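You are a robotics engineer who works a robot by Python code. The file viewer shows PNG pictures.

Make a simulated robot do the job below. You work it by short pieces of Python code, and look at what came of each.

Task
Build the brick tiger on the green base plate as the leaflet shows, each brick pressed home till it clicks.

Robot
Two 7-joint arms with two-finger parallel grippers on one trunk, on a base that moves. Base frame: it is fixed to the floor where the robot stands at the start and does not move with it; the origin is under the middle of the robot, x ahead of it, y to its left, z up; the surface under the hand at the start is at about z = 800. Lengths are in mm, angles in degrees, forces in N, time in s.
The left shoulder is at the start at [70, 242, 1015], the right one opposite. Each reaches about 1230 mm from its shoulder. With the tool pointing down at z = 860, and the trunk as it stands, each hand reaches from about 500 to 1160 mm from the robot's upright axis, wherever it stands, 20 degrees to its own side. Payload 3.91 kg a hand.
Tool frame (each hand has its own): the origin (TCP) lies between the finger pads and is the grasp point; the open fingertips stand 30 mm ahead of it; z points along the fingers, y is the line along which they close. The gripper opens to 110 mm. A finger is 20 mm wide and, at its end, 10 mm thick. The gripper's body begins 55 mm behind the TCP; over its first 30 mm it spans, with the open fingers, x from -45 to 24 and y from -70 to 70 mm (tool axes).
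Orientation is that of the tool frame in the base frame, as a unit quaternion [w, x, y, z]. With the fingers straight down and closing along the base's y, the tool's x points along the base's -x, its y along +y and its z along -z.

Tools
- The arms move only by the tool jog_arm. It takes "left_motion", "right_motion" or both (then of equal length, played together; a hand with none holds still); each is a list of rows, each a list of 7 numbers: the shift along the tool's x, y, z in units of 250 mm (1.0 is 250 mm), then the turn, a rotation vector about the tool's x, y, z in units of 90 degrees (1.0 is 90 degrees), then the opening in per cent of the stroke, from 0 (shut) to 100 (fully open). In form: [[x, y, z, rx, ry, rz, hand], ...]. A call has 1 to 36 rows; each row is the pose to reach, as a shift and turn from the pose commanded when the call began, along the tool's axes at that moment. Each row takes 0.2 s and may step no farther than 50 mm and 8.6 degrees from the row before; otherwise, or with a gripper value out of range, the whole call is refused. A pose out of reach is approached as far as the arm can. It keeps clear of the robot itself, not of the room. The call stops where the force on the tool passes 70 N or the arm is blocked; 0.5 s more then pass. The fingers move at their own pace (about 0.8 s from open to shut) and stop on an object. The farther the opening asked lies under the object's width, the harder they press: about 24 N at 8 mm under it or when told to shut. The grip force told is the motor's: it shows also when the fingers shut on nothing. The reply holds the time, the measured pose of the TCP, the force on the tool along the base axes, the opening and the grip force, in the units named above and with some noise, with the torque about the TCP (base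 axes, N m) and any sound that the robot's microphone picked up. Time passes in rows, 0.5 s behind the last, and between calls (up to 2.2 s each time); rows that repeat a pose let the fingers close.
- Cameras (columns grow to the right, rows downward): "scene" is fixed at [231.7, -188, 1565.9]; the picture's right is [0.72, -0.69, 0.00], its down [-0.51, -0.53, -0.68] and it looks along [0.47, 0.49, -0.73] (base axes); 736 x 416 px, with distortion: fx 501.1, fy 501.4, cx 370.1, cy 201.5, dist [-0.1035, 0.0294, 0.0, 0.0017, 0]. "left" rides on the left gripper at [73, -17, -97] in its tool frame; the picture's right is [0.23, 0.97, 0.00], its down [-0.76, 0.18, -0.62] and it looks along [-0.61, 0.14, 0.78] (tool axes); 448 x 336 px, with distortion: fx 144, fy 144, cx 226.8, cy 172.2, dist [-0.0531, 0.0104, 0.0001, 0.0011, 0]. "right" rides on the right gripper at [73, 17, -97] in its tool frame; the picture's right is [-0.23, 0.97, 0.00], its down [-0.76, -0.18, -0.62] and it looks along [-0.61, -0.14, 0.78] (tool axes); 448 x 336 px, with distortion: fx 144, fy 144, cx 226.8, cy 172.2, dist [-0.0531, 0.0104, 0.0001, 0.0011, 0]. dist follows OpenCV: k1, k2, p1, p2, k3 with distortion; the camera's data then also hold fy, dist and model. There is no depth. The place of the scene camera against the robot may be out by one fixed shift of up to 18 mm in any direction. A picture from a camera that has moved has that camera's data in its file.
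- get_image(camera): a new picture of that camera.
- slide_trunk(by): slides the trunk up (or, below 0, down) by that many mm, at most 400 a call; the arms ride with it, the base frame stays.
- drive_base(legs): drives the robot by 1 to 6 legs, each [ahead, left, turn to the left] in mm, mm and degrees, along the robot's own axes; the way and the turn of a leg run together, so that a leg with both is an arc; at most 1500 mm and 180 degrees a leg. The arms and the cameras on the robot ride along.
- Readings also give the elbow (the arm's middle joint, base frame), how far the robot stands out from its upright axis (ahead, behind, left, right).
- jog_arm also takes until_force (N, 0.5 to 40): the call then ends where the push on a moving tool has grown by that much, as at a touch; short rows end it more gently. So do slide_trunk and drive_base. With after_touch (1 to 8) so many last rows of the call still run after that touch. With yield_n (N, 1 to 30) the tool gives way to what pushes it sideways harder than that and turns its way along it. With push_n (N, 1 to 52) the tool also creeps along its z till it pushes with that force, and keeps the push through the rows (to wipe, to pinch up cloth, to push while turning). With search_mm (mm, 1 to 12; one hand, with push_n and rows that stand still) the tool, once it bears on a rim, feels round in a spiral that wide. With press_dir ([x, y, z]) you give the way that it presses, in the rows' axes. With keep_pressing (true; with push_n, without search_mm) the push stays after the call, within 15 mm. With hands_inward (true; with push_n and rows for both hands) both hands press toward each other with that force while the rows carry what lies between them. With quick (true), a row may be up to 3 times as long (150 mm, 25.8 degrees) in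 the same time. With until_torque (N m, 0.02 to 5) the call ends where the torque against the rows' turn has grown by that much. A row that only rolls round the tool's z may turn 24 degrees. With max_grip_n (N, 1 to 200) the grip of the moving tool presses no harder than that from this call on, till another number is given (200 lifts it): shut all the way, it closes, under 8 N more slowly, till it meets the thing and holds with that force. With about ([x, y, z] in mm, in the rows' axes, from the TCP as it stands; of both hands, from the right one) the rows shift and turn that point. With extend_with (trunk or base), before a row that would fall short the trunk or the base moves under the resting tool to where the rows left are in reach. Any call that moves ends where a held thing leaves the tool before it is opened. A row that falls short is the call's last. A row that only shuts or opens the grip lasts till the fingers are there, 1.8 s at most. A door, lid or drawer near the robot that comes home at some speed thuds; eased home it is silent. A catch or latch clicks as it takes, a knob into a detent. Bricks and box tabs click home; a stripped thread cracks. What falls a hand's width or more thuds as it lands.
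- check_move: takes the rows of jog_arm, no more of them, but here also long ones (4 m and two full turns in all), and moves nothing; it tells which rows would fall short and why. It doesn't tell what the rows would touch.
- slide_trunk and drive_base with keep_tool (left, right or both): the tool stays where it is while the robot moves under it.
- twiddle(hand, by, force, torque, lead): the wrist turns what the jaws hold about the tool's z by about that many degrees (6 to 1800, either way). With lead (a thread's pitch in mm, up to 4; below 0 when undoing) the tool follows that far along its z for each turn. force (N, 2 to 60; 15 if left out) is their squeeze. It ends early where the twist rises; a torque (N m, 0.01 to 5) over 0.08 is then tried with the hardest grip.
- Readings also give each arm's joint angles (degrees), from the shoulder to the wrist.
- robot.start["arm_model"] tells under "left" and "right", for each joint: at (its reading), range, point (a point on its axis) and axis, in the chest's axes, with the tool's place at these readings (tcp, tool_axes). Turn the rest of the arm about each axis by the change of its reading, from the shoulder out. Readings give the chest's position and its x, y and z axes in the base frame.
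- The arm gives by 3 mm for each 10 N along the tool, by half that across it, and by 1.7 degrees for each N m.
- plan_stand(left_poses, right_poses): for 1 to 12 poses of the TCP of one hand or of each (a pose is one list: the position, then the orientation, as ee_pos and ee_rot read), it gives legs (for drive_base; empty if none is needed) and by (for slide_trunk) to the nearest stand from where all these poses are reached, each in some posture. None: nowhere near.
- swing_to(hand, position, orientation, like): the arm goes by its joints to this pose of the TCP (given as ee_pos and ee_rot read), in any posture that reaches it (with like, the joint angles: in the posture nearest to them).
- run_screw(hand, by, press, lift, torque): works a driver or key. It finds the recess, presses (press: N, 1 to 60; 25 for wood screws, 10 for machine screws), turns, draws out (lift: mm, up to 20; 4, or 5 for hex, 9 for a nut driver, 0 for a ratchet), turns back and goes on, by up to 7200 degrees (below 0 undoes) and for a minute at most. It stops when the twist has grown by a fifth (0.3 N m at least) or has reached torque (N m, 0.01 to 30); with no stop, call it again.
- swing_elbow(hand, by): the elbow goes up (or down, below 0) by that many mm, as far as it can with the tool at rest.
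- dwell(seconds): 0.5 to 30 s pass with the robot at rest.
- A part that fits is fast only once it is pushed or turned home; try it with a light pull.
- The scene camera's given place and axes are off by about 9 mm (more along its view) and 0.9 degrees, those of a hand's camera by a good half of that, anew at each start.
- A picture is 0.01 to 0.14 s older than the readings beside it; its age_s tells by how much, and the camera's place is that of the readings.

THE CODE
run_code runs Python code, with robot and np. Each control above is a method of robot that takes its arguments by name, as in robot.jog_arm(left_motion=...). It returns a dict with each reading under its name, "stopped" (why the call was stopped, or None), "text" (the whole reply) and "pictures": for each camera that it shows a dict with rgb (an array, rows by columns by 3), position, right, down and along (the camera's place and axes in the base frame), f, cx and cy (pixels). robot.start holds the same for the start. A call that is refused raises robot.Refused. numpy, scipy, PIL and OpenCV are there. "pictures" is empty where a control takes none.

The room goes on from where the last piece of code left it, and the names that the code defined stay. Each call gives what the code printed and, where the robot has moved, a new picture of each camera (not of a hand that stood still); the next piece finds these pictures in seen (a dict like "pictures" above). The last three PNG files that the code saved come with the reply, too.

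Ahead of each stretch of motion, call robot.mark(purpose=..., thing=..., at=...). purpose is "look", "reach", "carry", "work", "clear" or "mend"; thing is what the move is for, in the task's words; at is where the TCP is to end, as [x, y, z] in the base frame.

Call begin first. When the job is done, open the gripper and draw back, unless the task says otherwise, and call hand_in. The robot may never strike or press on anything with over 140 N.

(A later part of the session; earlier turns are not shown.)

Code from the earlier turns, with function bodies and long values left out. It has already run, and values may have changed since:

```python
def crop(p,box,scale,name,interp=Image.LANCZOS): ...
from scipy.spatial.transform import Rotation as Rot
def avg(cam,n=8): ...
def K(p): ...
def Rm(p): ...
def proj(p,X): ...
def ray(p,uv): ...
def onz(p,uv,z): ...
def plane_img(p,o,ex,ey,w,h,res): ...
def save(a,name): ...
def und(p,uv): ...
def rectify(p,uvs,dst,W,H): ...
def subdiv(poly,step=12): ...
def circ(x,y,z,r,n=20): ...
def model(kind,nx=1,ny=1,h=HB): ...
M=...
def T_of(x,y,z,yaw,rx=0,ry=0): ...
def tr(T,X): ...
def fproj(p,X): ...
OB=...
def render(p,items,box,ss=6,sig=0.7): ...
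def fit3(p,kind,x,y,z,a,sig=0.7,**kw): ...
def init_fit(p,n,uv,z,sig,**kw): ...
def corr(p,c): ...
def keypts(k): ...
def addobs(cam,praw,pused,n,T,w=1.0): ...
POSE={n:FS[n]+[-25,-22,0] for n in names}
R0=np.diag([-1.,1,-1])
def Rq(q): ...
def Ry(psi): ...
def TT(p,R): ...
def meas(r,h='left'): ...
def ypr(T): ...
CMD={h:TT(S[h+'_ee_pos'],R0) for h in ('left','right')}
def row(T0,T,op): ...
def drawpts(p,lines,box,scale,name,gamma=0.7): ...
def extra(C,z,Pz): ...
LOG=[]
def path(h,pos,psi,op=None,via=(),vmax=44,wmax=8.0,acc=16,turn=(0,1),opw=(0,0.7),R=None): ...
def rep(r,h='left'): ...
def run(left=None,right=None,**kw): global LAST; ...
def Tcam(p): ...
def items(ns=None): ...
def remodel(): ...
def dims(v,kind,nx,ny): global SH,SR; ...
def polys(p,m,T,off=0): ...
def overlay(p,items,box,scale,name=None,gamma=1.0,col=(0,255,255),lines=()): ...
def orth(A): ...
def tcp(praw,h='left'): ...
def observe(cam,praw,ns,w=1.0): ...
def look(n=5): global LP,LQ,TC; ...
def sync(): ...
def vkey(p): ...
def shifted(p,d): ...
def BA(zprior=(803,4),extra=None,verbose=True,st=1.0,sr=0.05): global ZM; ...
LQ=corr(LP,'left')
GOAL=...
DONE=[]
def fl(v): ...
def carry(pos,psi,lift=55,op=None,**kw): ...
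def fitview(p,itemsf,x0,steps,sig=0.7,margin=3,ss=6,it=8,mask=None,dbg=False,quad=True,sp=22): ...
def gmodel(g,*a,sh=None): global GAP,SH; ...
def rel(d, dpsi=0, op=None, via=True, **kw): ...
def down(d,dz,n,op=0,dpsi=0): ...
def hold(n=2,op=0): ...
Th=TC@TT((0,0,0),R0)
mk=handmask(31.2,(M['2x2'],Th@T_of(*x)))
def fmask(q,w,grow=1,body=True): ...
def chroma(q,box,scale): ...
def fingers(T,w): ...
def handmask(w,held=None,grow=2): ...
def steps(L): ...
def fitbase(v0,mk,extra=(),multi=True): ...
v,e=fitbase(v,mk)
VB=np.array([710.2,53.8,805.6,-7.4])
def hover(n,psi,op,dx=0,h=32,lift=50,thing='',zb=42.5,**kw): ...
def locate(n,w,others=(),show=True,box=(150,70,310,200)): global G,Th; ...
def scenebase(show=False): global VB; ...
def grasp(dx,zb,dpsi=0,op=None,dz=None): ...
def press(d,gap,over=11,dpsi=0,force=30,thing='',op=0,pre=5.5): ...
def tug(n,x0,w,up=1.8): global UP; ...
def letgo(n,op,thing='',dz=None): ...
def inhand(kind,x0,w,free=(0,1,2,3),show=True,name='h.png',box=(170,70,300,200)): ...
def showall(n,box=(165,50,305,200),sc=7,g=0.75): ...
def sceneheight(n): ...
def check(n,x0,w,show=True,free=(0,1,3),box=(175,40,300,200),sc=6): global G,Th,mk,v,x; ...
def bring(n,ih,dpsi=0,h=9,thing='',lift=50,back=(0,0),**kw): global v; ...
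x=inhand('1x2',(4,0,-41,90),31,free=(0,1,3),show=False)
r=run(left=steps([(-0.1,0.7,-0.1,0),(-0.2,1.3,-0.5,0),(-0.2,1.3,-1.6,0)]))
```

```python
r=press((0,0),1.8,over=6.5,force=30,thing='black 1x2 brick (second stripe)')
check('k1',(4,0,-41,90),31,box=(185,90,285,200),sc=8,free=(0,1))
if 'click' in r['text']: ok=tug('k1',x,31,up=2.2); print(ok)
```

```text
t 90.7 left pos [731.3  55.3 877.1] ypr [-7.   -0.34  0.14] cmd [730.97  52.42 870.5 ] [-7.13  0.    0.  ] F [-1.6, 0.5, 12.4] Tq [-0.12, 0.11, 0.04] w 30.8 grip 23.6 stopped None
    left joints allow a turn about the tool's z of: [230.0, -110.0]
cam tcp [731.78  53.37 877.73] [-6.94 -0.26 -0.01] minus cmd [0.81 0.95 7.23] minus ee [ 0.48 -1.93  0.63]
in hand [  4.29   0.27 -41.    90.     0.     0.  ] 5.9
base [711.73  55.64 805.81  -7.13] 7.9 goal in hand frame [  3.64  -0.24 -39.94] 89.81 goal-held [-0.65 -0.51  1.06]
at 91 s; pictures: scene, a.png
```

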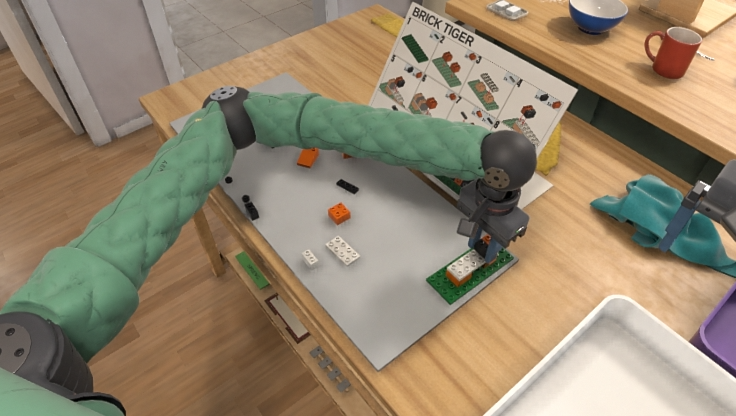

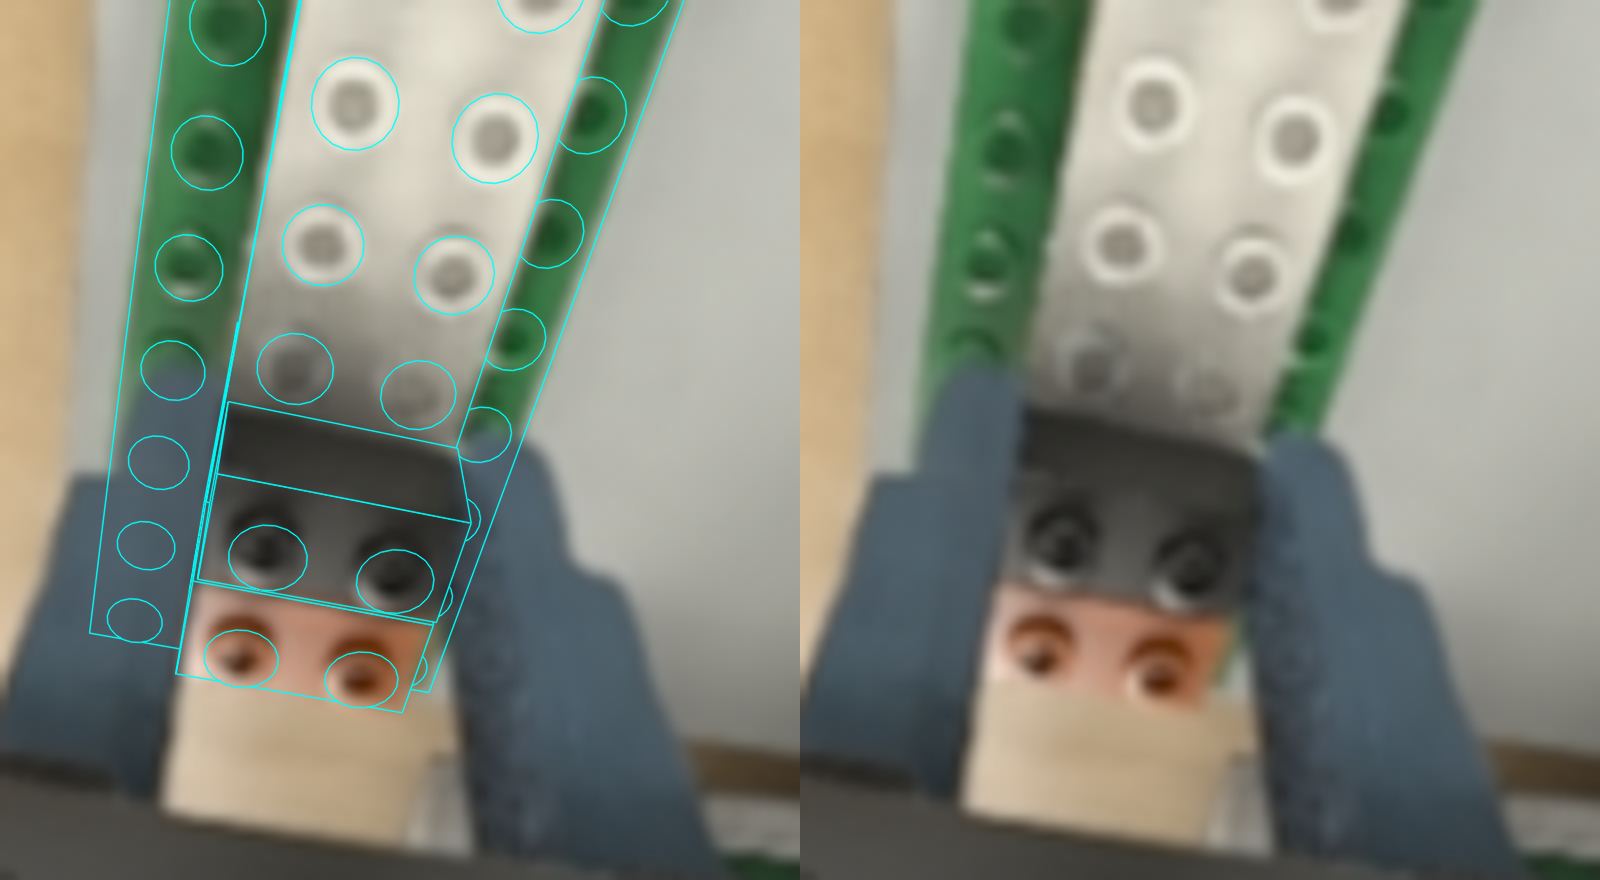

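```python
r=run(left=down((0,0),4.2,2),until_force=25)
check('k1',(4,0,-40,90),31,box=(185,90,285,200),sc=8,free=(0,1),show=False)
if 'click' in r['text']: ok=tug('k1',x,31,up=2.2); print(ok)
```

```text
t 91.3 left pos [731.4  55.4 876.8] ypr [-7.   -0.24 -0.1 ] cmd [730.97  52.42 866.3 ] [-7.13  0.    0.  ] F [-2.7, 2.8, 23.5] Tq [-0.01, 0.09, 0.0] w 30.8 grip 24.2 stopped None
    left joints allow a turn about the tool's z of: [230.0, -110.0]
cam tcp [730.55  53.95 878.1 ] [-6.95 -0.25 -0.08] minus cmd [-0.42  1.53 11.8 ] minus ee [-0.85 -1.45  1.3 ]
in hand [  3.84   0.25 -40.    90.     0.     0.  ] 6.4
base [710.43  56.19 806.58  -7.19] 8.0 goal in hand frame [  3.58  -0.25 -39.53] 89.77 goal-held [-0.26 -0.5   0.47]
at 91 s; pictures: scene
```

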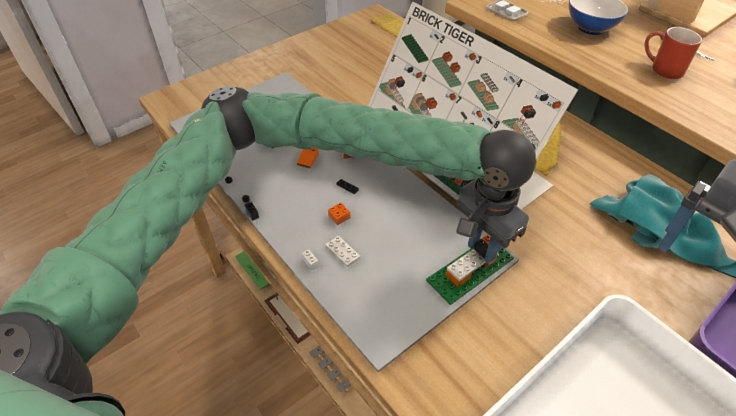

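```python
print([ (l['time_s'],l.get('heard')) for l in LOG[-8:]])
sa=avg('scene',8)
ok=tug('k1',x,31,up=3.2); print(ok)
sb=avg('scene',8)
def lifted(sa,sb,show=True):
    out=[]
    for s in (sa,sb):
        q=corr(s,'scene'); m_=fmask(q,31,grow=4)
        f=lambda u:[(M['base'],T_of(u[0],u[1],805.8,u[2]))]+[(M[OB[n][0]],T_of(u[0],u[1],805.8,u[2])@T_of(*GOAL[n])) for n in DONE]
        u,e=fitview(q,f,VB[[0,1,3]]+[.3,.4,.5],[.4,.4,.3],.5,it=12,ss=6,margin=2,sp=14,mask=m_); out.append(u)
    print('scene',out[0],out[1],'lift about',round((out[1]-out[0])[:2]@np.array([.89,.45])/0.72,2))
lifted(sa,sb)
```

```text
[(80.2, None), (83.9, None), (85.9, None), (86.9, None), (88.9, None), (89.7, None), (90.7, None), (91.3, None)]
t 92.3 left pos [730.1  55.7 879.2] ypr [-7.   -0.01 -0.11] cmd [730.57  52.84 879.47] [-7.13  0.    0.  ] F [0.5, 0.6, -1.3] Tq [0.0, 0.0, 0.03] w 30.8 grip 24.1 stopped None
    left joints allow a turn about the tool's z of: [230.0, -110.0] | heard: click
cam tcp [729.61  55.67 881.13] [-7.1  -0.07  0.14] minus cmd [-0.96  2.84  1.66] minus ee [-0.49 -0.03  1.93]
in hand [  3.92   0.32 -40.    89.86   0.     0.  ] 6.0
base [709.29  58.09 809.7   -7.35] 7.8 goal in hand frame [  3.49  -0.31 -39.43] 89.75 goal-held [-0.43 -0.63  0.57]
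build moved against the hand by [-0.09 -0.06  0.1 ]
True
scene [711.7   56.27  -7.18] [712.09  58.88  -7.18] lift about 2.11
at 92 s; pictures: scene
```

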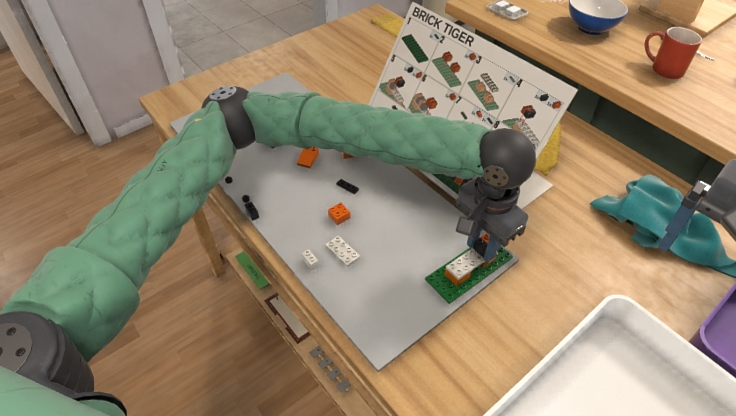

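```python
r=letgo('k1',42,'black 1x2 brick (second stripe)',dz=-2.8)
OFF=np.array([-0.4,1.6,-0.3])
r=hover('o1',POSE['o1'][2]+90,44,dx=4,h=32,thing='orange 1x2 brick (third stripe)',lift=36,turn=(0.08,0.95))
u=locate('o1',44)
scenebase(True); sceneheight('k1')
```

```text
t 93.0 left pos [730.2  55.3 876.4] ypr [-6.88  0.    0.  ] cmd [730.57  52.84 876.67] [-7.13  0.    0.  ] F [0.7, 0.2, -0.3] Tq [0.01, -0.01, -0.03] w 41.5 grip 0.0 stopped None
    left joints allow a turn about the tool's z of: [230.0, -110.0]
t 97.0 left pos [762.5 431.4 869.3] ypr [60.93  0.2   0.12] cmd [760.8  429.01 872.4 ] [60.81  0.    0.  ] F [0.6, 0.7, -0.5] Tq [-0.02, 0.01, -0.04] w 44.4 grip 0.1 stopped None
    left joints allow a turn about the tool's z of: [270.0, -70.0]
cam tcp [760.28 431.82 871.03] [60.84  0.12 -0.02] minus cmd [-0.51  2.82 -1.37] minus ee [-2.22  0.42  1.73]
o1 [761.98 434.42 -29.67] 5.8 zm 805.72 in hand frame [  3.24  -0.19 -65.3 ] -90.51
free z (array([762.3 , 435.64, 803.44, -29.62]), np.float64(5.6405941496888685))
scene base [710.84  57.71  -7.28] 8.6
scene height of k1 [710.88  57.71  -7.3   -0.19] 8.6
at 97 s; pictures: scene, left, a.png, s.png
```

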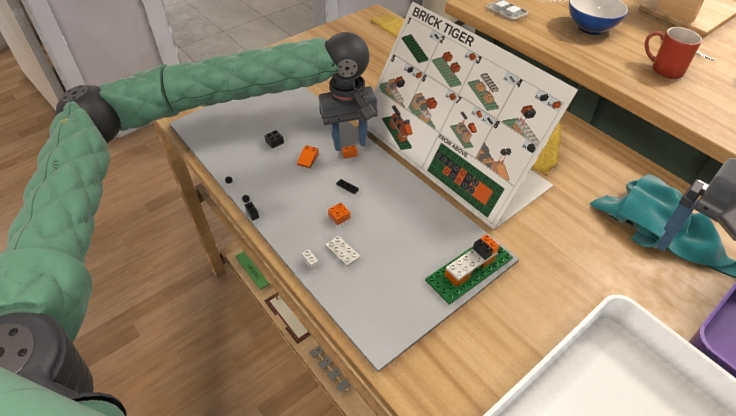

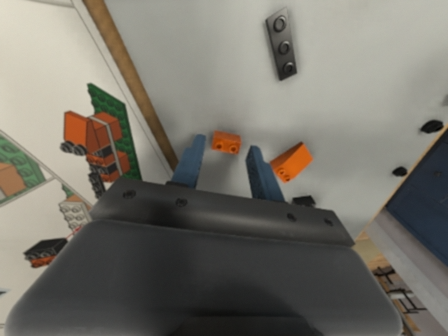

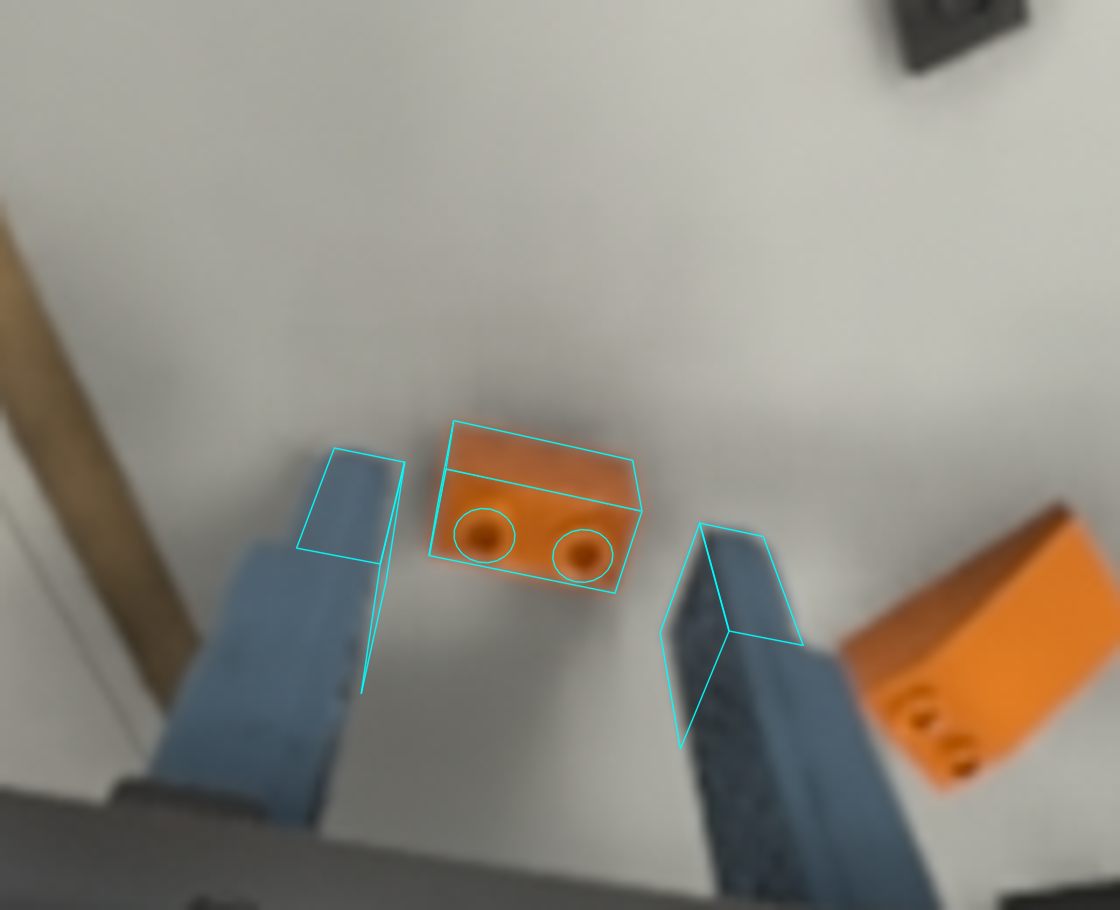

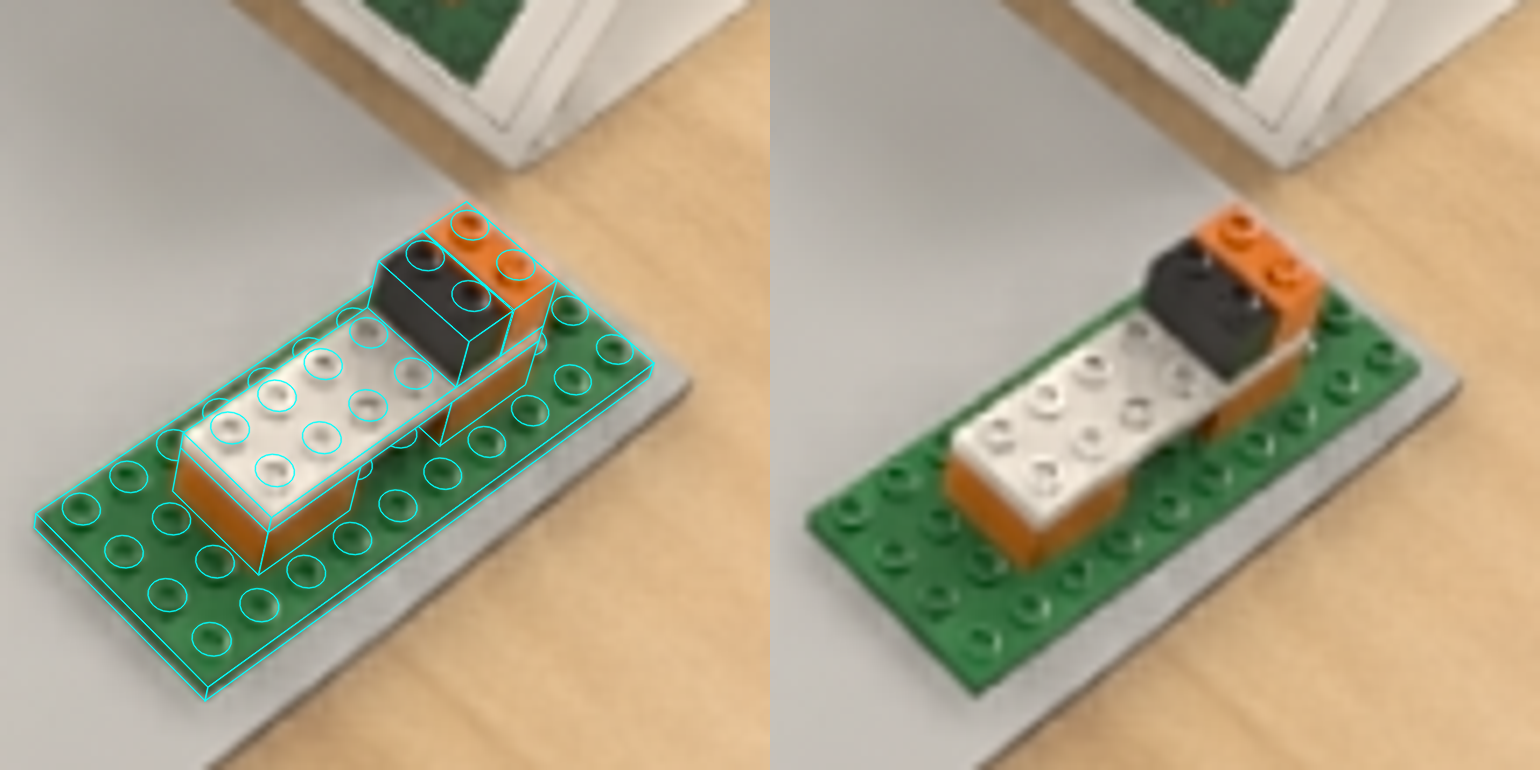

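```python
r=grasp(4.0,40.7,dpsi=-0.3)
look(); x=inhand('1x2',(4,0,-40.7,90),31,free=(0,1),show=False)
OFF=np.array([0.3,1.8,-0.3])
if x[0]>2.8:
    r=bring('o1',x,h=8.5,back=(-3,0),thing='orange 1x2 brick (third stripe)')
    check('o1',x,31,box=(185,90,285,200),sc=8,free=(0,1))
```

```text
t 99.1 left pos [760.6 431.4 846.9] ypr [60.77  0.41 -0.02] cmd [760.59 428.25 847.8 ] [60.51  0.    0.  ] F [-0.3, 0.4, 0.3] Tq [-0.02, 0.05, 0.03] w 30.6 grip 24.0 stopped None
    left joints allow a turn about the tool's z of: [270.0, -70.0]
cam tcp [761.96 430.05 847.81] [60.67  0.33  0.09] minus cmd [1.37 1.81 0.01] minus ee [ 1.36 -1.35  0.91]
in hand [  3.98  -0.44 -40.7   90.     0.     0.  ] 5.9
t 103.2 left pos [710.7  58.7 887.1] ypr [-7.34  0.12  0.11] cmd [711.29  55.64 887.1 ] [-7.38  0.    0.  ] F [0.2, 0.1, 0.1] Tq [-0.03, -0.03, 0.0] w 30.6 grip 24.2 stopped None
    left joints allow a turn about the tool's z of: [230.0, -100.0]
cam tcp [712.77  58.66 888.5 ] [-7.32  0.08 -0.01] minus cmd [1.48 3.01 1.4 ] minus ee [ 2.07 -0.04  1.4 ]
in hand [  3.79  -0.13 -40.7   90.     0.     0.  ] 8.7
base [713.13  55.51 805.65  -7.12] 7.6 goal in hand frame [  8.83  -3.03 -50.84] 90.2 goal-held [  5.04  -2.91 -10.14]
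at 103 s; pictures: scene, left, a.png
```

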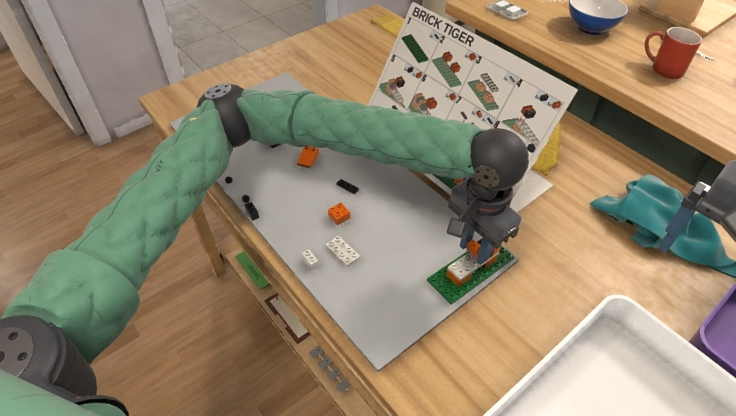

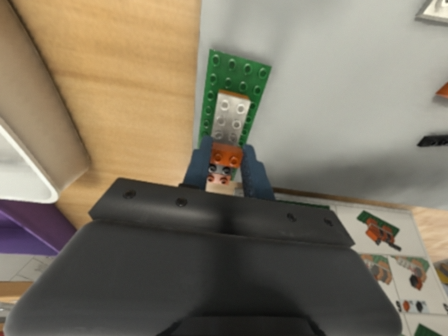

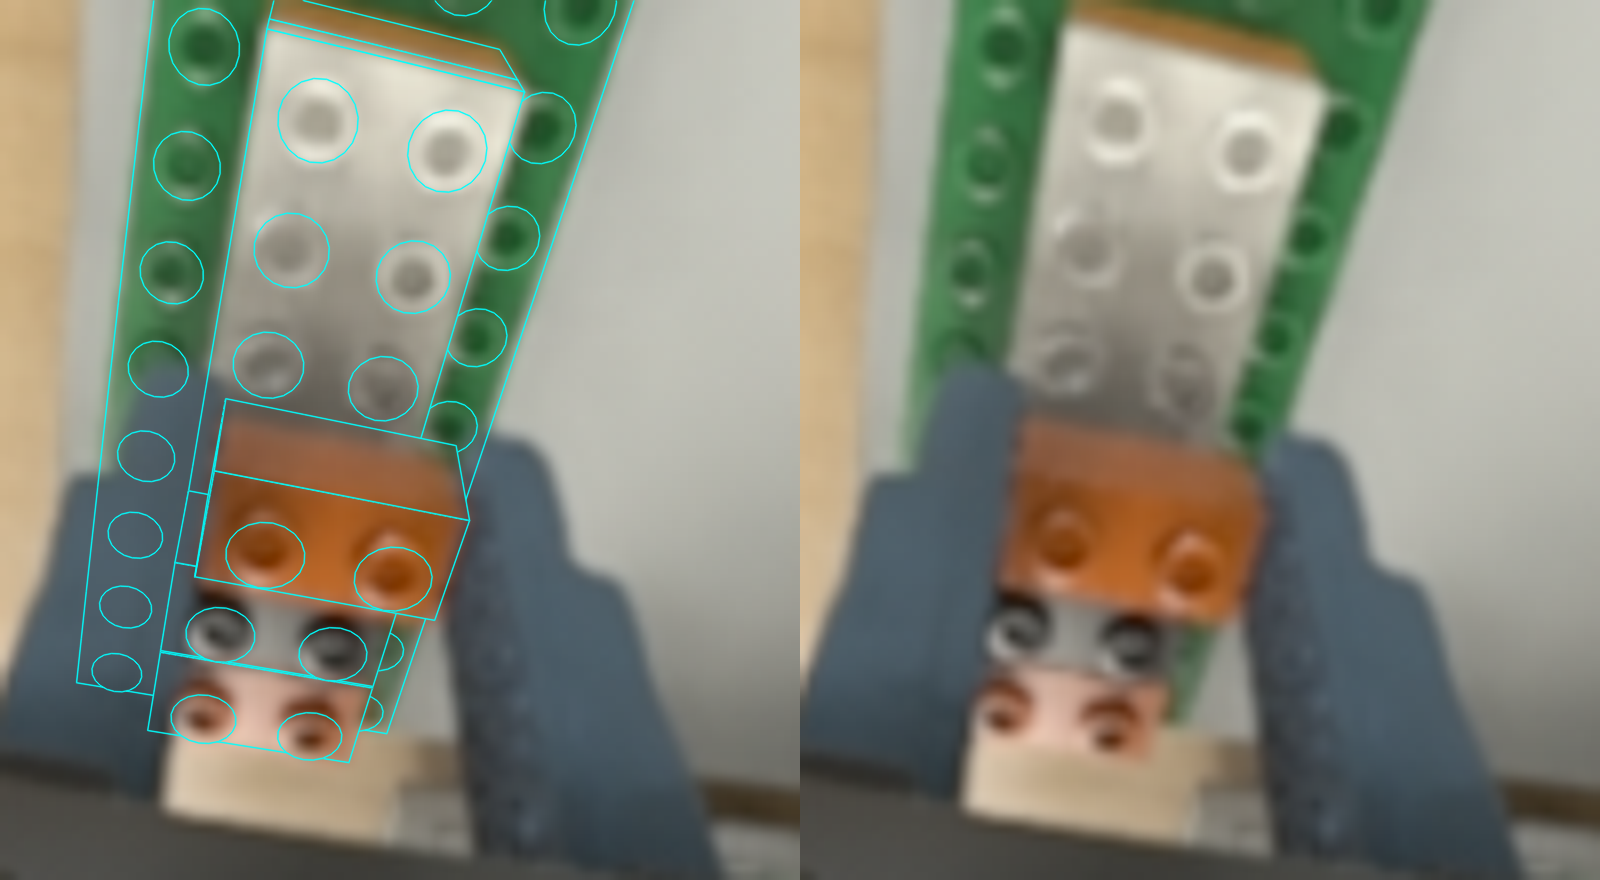

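```python
sb=avg('scene',8); lifted(sb,sb)
x6=inhand('1x2',(4,0,-40.7,90,0,0),31,free=(0,1,4),show=False)
x7=inhand('1x2',(6,0,-40.7,90,-6,0),31,free=(0,1,4),show=False)
x8=inhand('1x2',(6,0,-40.7,90,-6,0),31,free=(0,1,2,4),show=False)
box=(200,125,260,185)
save(np.hstack([overlay(chroma(LQ,0,0),[(M['1x2'],Th@T_of(*x))],box,12,None,1,col=(255,255,255)),overlay(LQ,[(M['1x2'],Th@T_of(*x7))],box,12,None,0.8)]),'a.png')
q=corr(sb,'scene'); overlay(q,[],(440,215,520,295),12,'b.png',0.8);
```

```text
scene [713.2   55.81  -7.14] [713.2   55.81  -7.14] lift about 0.0
in hand [  7.5   -0.08 -40.7   90.    -9.66   0.  ] 7.6
in hand [  7.33  -0.05 -40.7   90.    -9.26   0.  ] 7.4
in hand [  5.43  -0.45 -37.65  90.    -9.59   0.  ] 7.5
at 103 s; pictures: a.png, b.png
```

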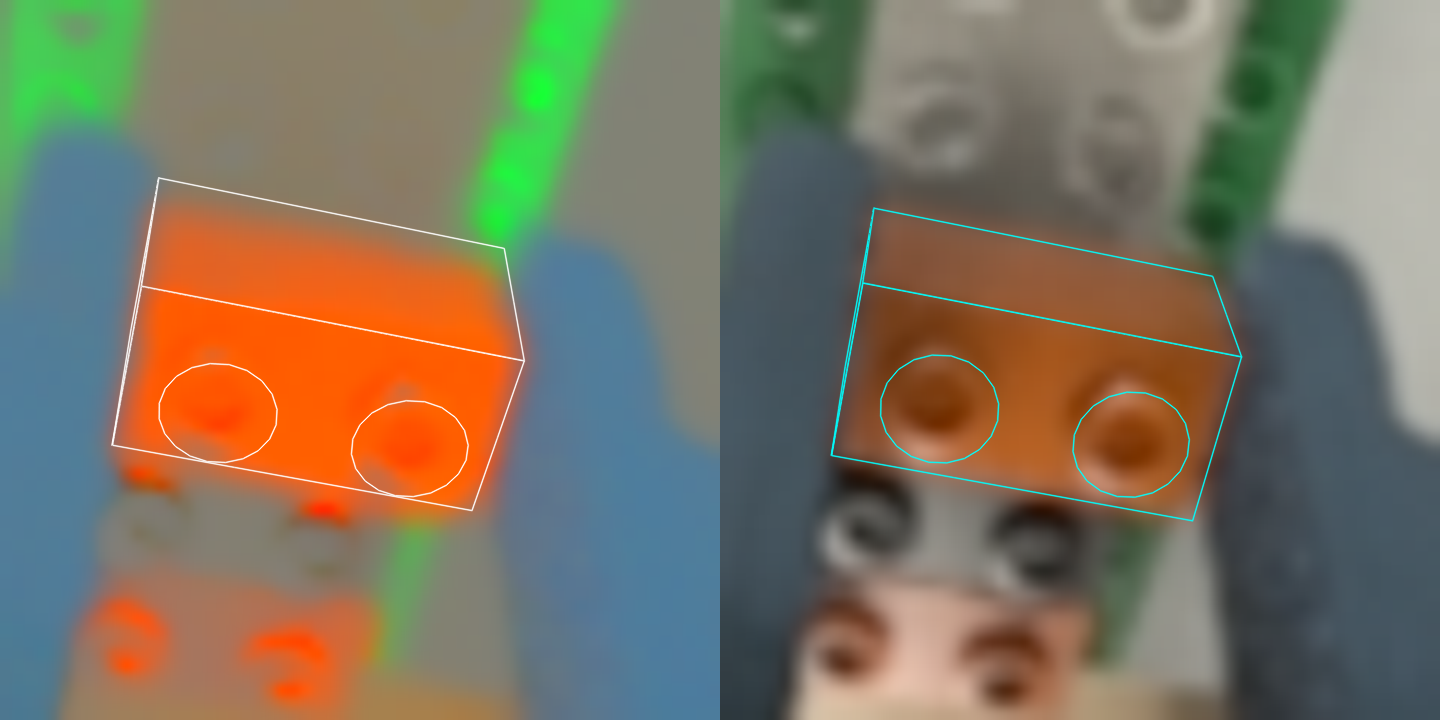

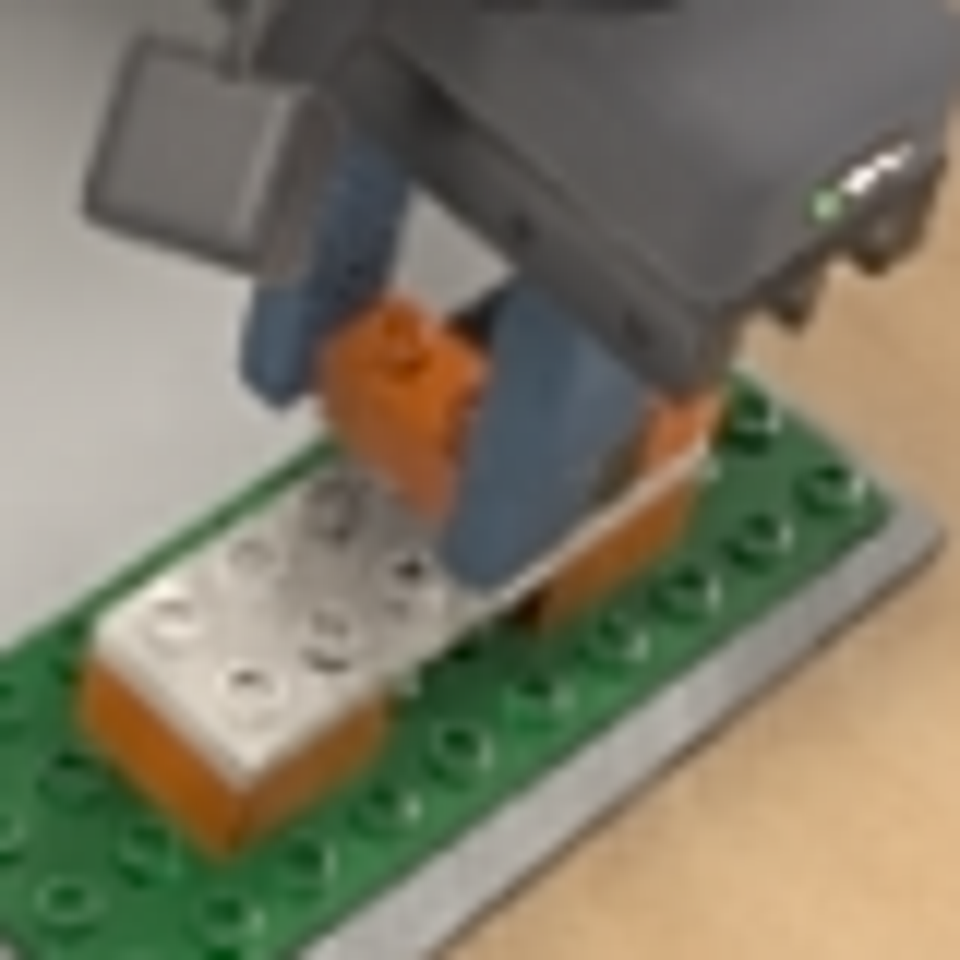

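```python
robot.mark(purpose='mend',thing='orange 1x2 brick (third stripe)',at=fl(TC[:3,3]+[8,-3,-11]))
x=np.array([6.6,-0.2,-39.4,90,-9.5,0])
T0=CMD['left']; H0=T0@TT((0,0,0),R0)
d=G[:3,3]-x[:3]+[-1.3,0,6.8]; print(d)
Rr=Rot.from_euler('y',9.5,degrees=True).as_matrix()
w=[]
for s in (0.2,0.55,0.85,1.0):
    Rs=Rot.from_euler('y',9.5*s,degrees=True).as_matrix()
    w.append((H0@TT(x[:3]+d*s-Rs@x[:3],Rs)@TT((0,0,0),R0),0))
r=run(left=w)
def check(n,x0,w,show=True,free=(0,1),box=(185,90,285,200),sc=8):
    global Th,x,v,mk,G,E
    look(); Th=TC@TT((0,0,0),R0)
    x=inhand(OB[n][0],x0,w,free=free,show=False)
    mk=handmask(w,(M[OB[n][0]],Th@T_of(*x)))
    v,e=fitbase(v,mk,DONE)
    G=np.linalg.inv(Th)@T_of(*v)@T_of(*GOAL[n])
    Hb=np.linalg.inv(T_of(*v))@Th@T_of(*x); E=np.array(GOAL[n][:3])-Hb[:3,3]
    print('base',v,round(e,1),'goal in hand',G[:3,3],'to go (build axes)',E,'held yaw,pitch,roll',Rot.from_matrix(Hb[:3,:3]@T_of(0,0,0,-GOAL[n][3])[:3,:3]).as_euler('ZYX',degrees=True))
    if show: showall(n,box,sc)
check('o1',x,31,free=(0,1,4))
```

```text
[ 0.93 -2.83 -4.64]
t 105.2 left pos [718.2  53.1 884. ] ypr [-7.49  9.43 -0.04] cmd [718.39  51.87 883.01] [-7.38  9.5   0.  ] F [0.4, -0.4, -0.2] Tq [-0.03, -0.01, -0.01] w 30.6 grip 24.2 stopped None
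    left joints allow a turn about the tool's z of: [230.0, -110.0]
cam tcp [718.67  53.44 884.25] [-7.4   9.54  0.05] minus cmd [0.28 1.57 1.24] minus ee [0.47 0.34 0.25]
in hand [  6.48  -0.18 -39.4   90.    -9.65   0.  ] 6.4
base [711.66  55.95 806.53  -7.13] 8.1 goal in hand [  8.3    1.59 -44.98] to go (build axes) [ 0.88  1.76 -5.8 ] held yaw,pitch,roll [-0.28 -0.11  0.05]
at 105 s; pictures: scene, left, a.png
```

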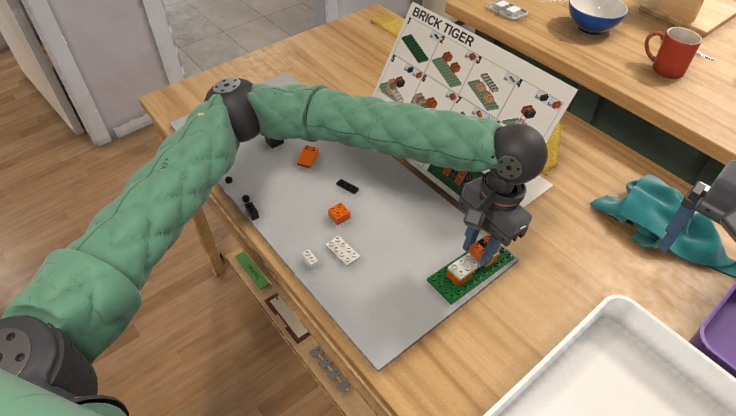

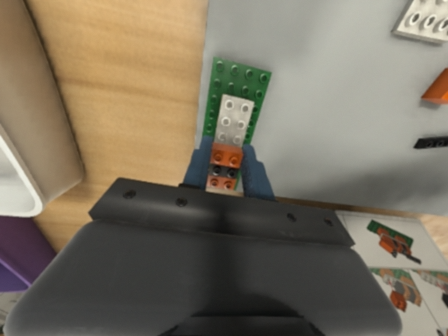

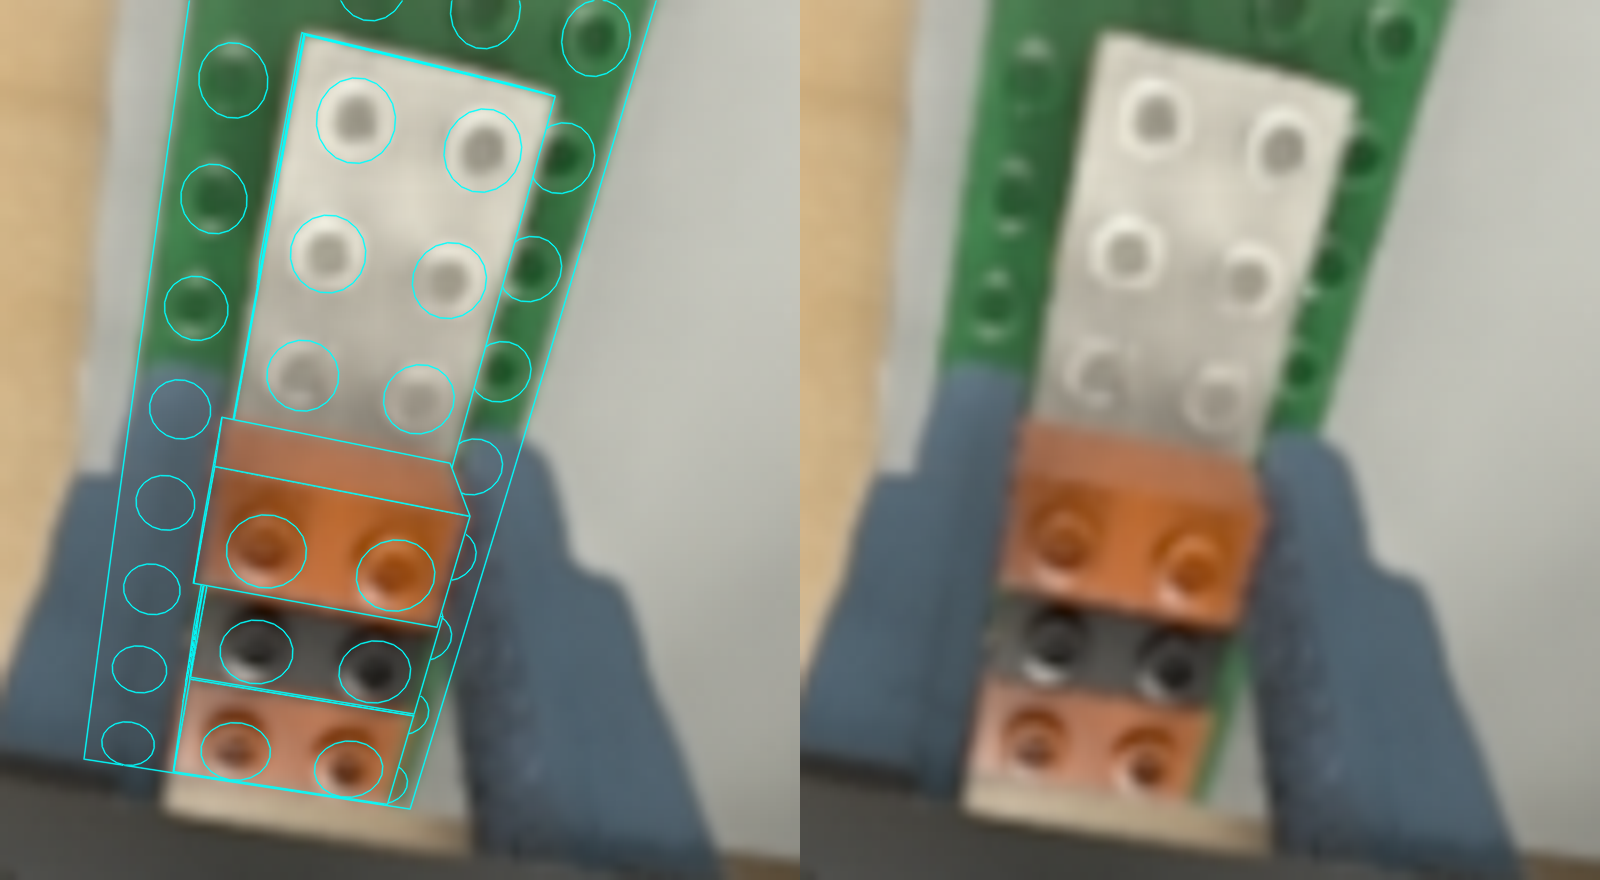

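```python
def steps(L):
    T0=CMD['left']; A=T_of(0,0,0,v[3])[:3,:3]; out=[]
    for s in L:
        R=Rot.from_euler('z',s[4] if len(s)>4 else 0,degrees=True).as_matrix()@T0[:3,:3]
        out.append((TT(T0[:3,3]+A@np.array([s[0],s[1],s[2]]),R),s[3]))
    return out
def seat(d,dz,dpsi=0):
    return run(left=steps([(d[0]*.55,d[1]*.55,dz*.2,0,dpsi*.6),(d[0],d[1],dz*.5,0,dpsi),(d[0],d[1],dz*.8,0,dpsi),(d[0],d[1],dz,0,dpsi)]))
r=seat((0.8,1.6),-2.8,0.1)
check('o1',x,31,free=(0,1,4))
```

```text
t 106.3 left pos [720.3  55.1 880.9] ypr [-7.24  9.43  0.09] cmd [719.38  53.36 880.21] [-7.28  9.5   0.  ] F [-0.3, 0.5, 1.8] Tq [0.03, 0.05, -0.04] w 30.6 grip 23.8 stopped None
    left joints allow a turn about the tool's z of: [230.0, -110.0]
cam tcp [720.43  54.79 881.47] [-7.44  9.51 -0.01] minus cmd [1.05 1.44 1.26] minus ee [ 0.13 -0.31  0.57]
in hand [  6.81  -0.15 -39.4   90.   -10.53   0.  ] 6.6
base [711.98  55.46 805.44  -7.19] 8.2 goal in hand [  6.81  -0.39 -43.5 ] to go (build axes) [-0.68 -0.24 -4.04] held yaw,pitch,roll [-0.24 -1.02 -0.01]
at 106 s; pictures: scene, a.png
```

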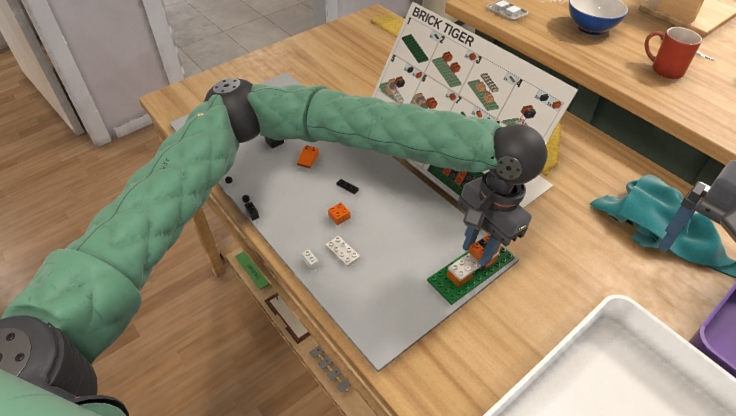

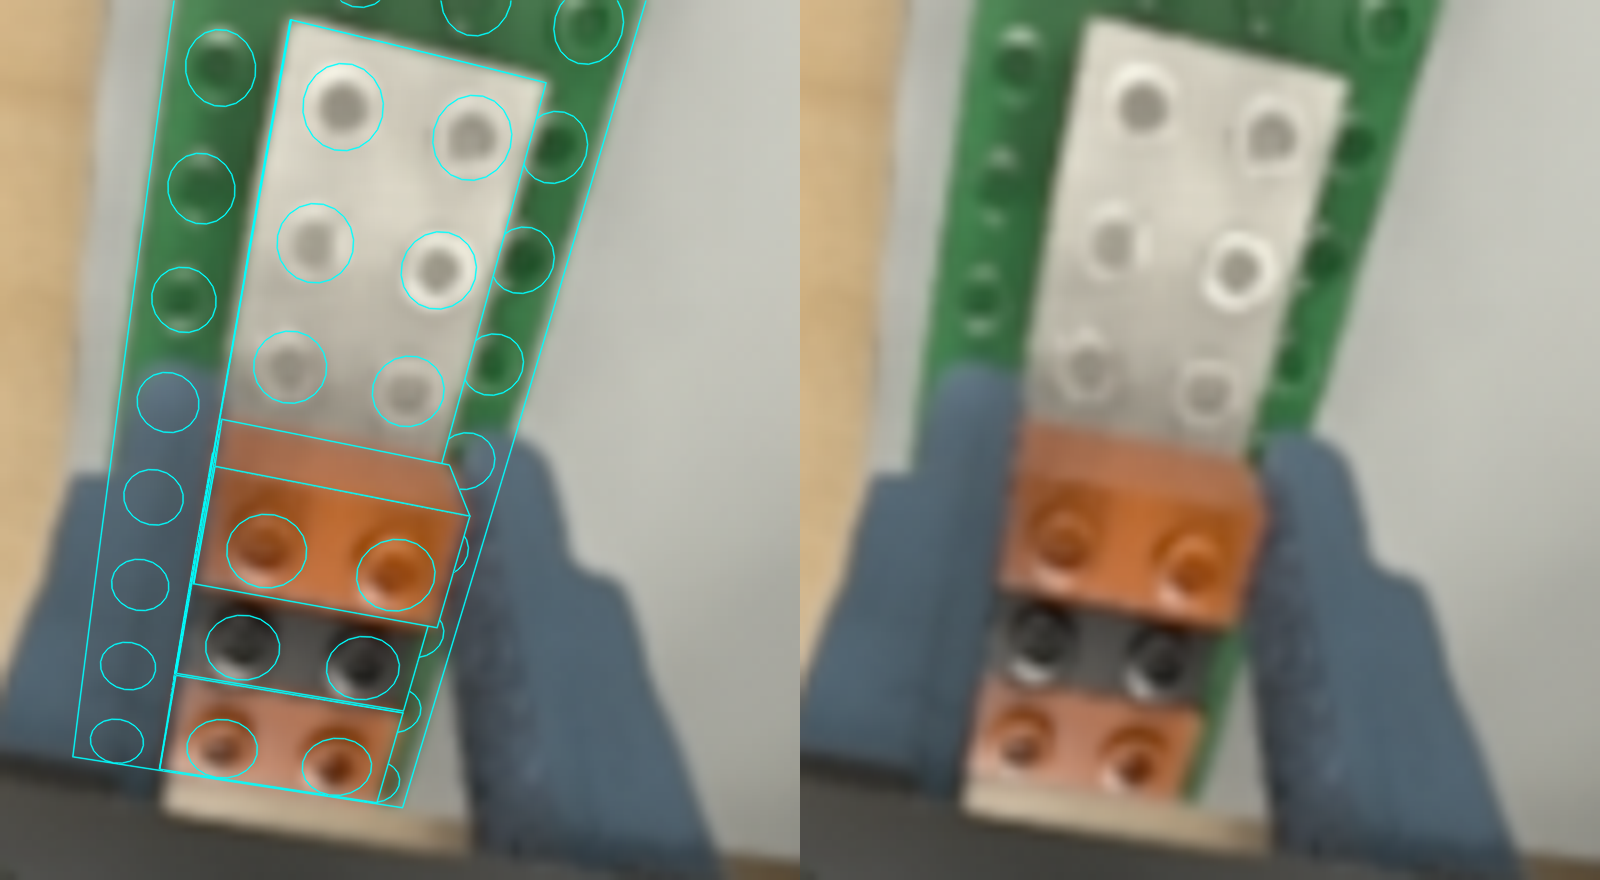

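```python
def press(d,gap,over=9,force=34,thing=''):
    robot.mark(purpose='work',thing=thing,at=fl(TC[:3,3]-[0,0,gap]))
    n=int(np.ceil((gap+over-2.2)/2.6))
    L=[(d[0],d[1],-0.7,0),(d[0],d[1],-2.2,0)]+[(d[0],d[1],-(2.2+(gap+over-2.2)*(i+1)/n),0) for i in range(n)]
    return run(left=steps(L),until_force=force)
r=press((-0.35,-0.1),3.5,over=8.5,thing='orange 1x2 brick (third stripe)')
check('o1',x,31,free=(0,1,4))
```

```text
t 107.8 left pos [719.   55.1 876.8] ypr [-7.36  9.08 -0.01] cmd [719.02  53.3  868.21] [-7.28  9.5   0.  ] F [-3.5, -0.7, 23.7] Tq [-0.01, -0.01, 0.04] w 30.6 grip 23.6 stopped None
    left joints allow a turn about the tool's z of: [230.0, -110.0] | heard: click
cam tcp [718.7   54.42 877.8 ] [-7.47  9.35 -0.08] minus cmd [-0.31  1.12  9.59] minus ee [-0.3  -0.68  1.  ]
in hand [  6.24  -0.17 -39.4   90.    -9.47   0.  ] 6.0
base [710.3   54.98 806.06  -7.06] 8.1 goal in hand [  6.06  -0.43 -39.28] to go (build axes) [-0.16 -0.25  0.15] held yaw,pitch,roll [-0.39 -0.12 -0.08]
at 108 s; pictures: scene, left, a.png
```

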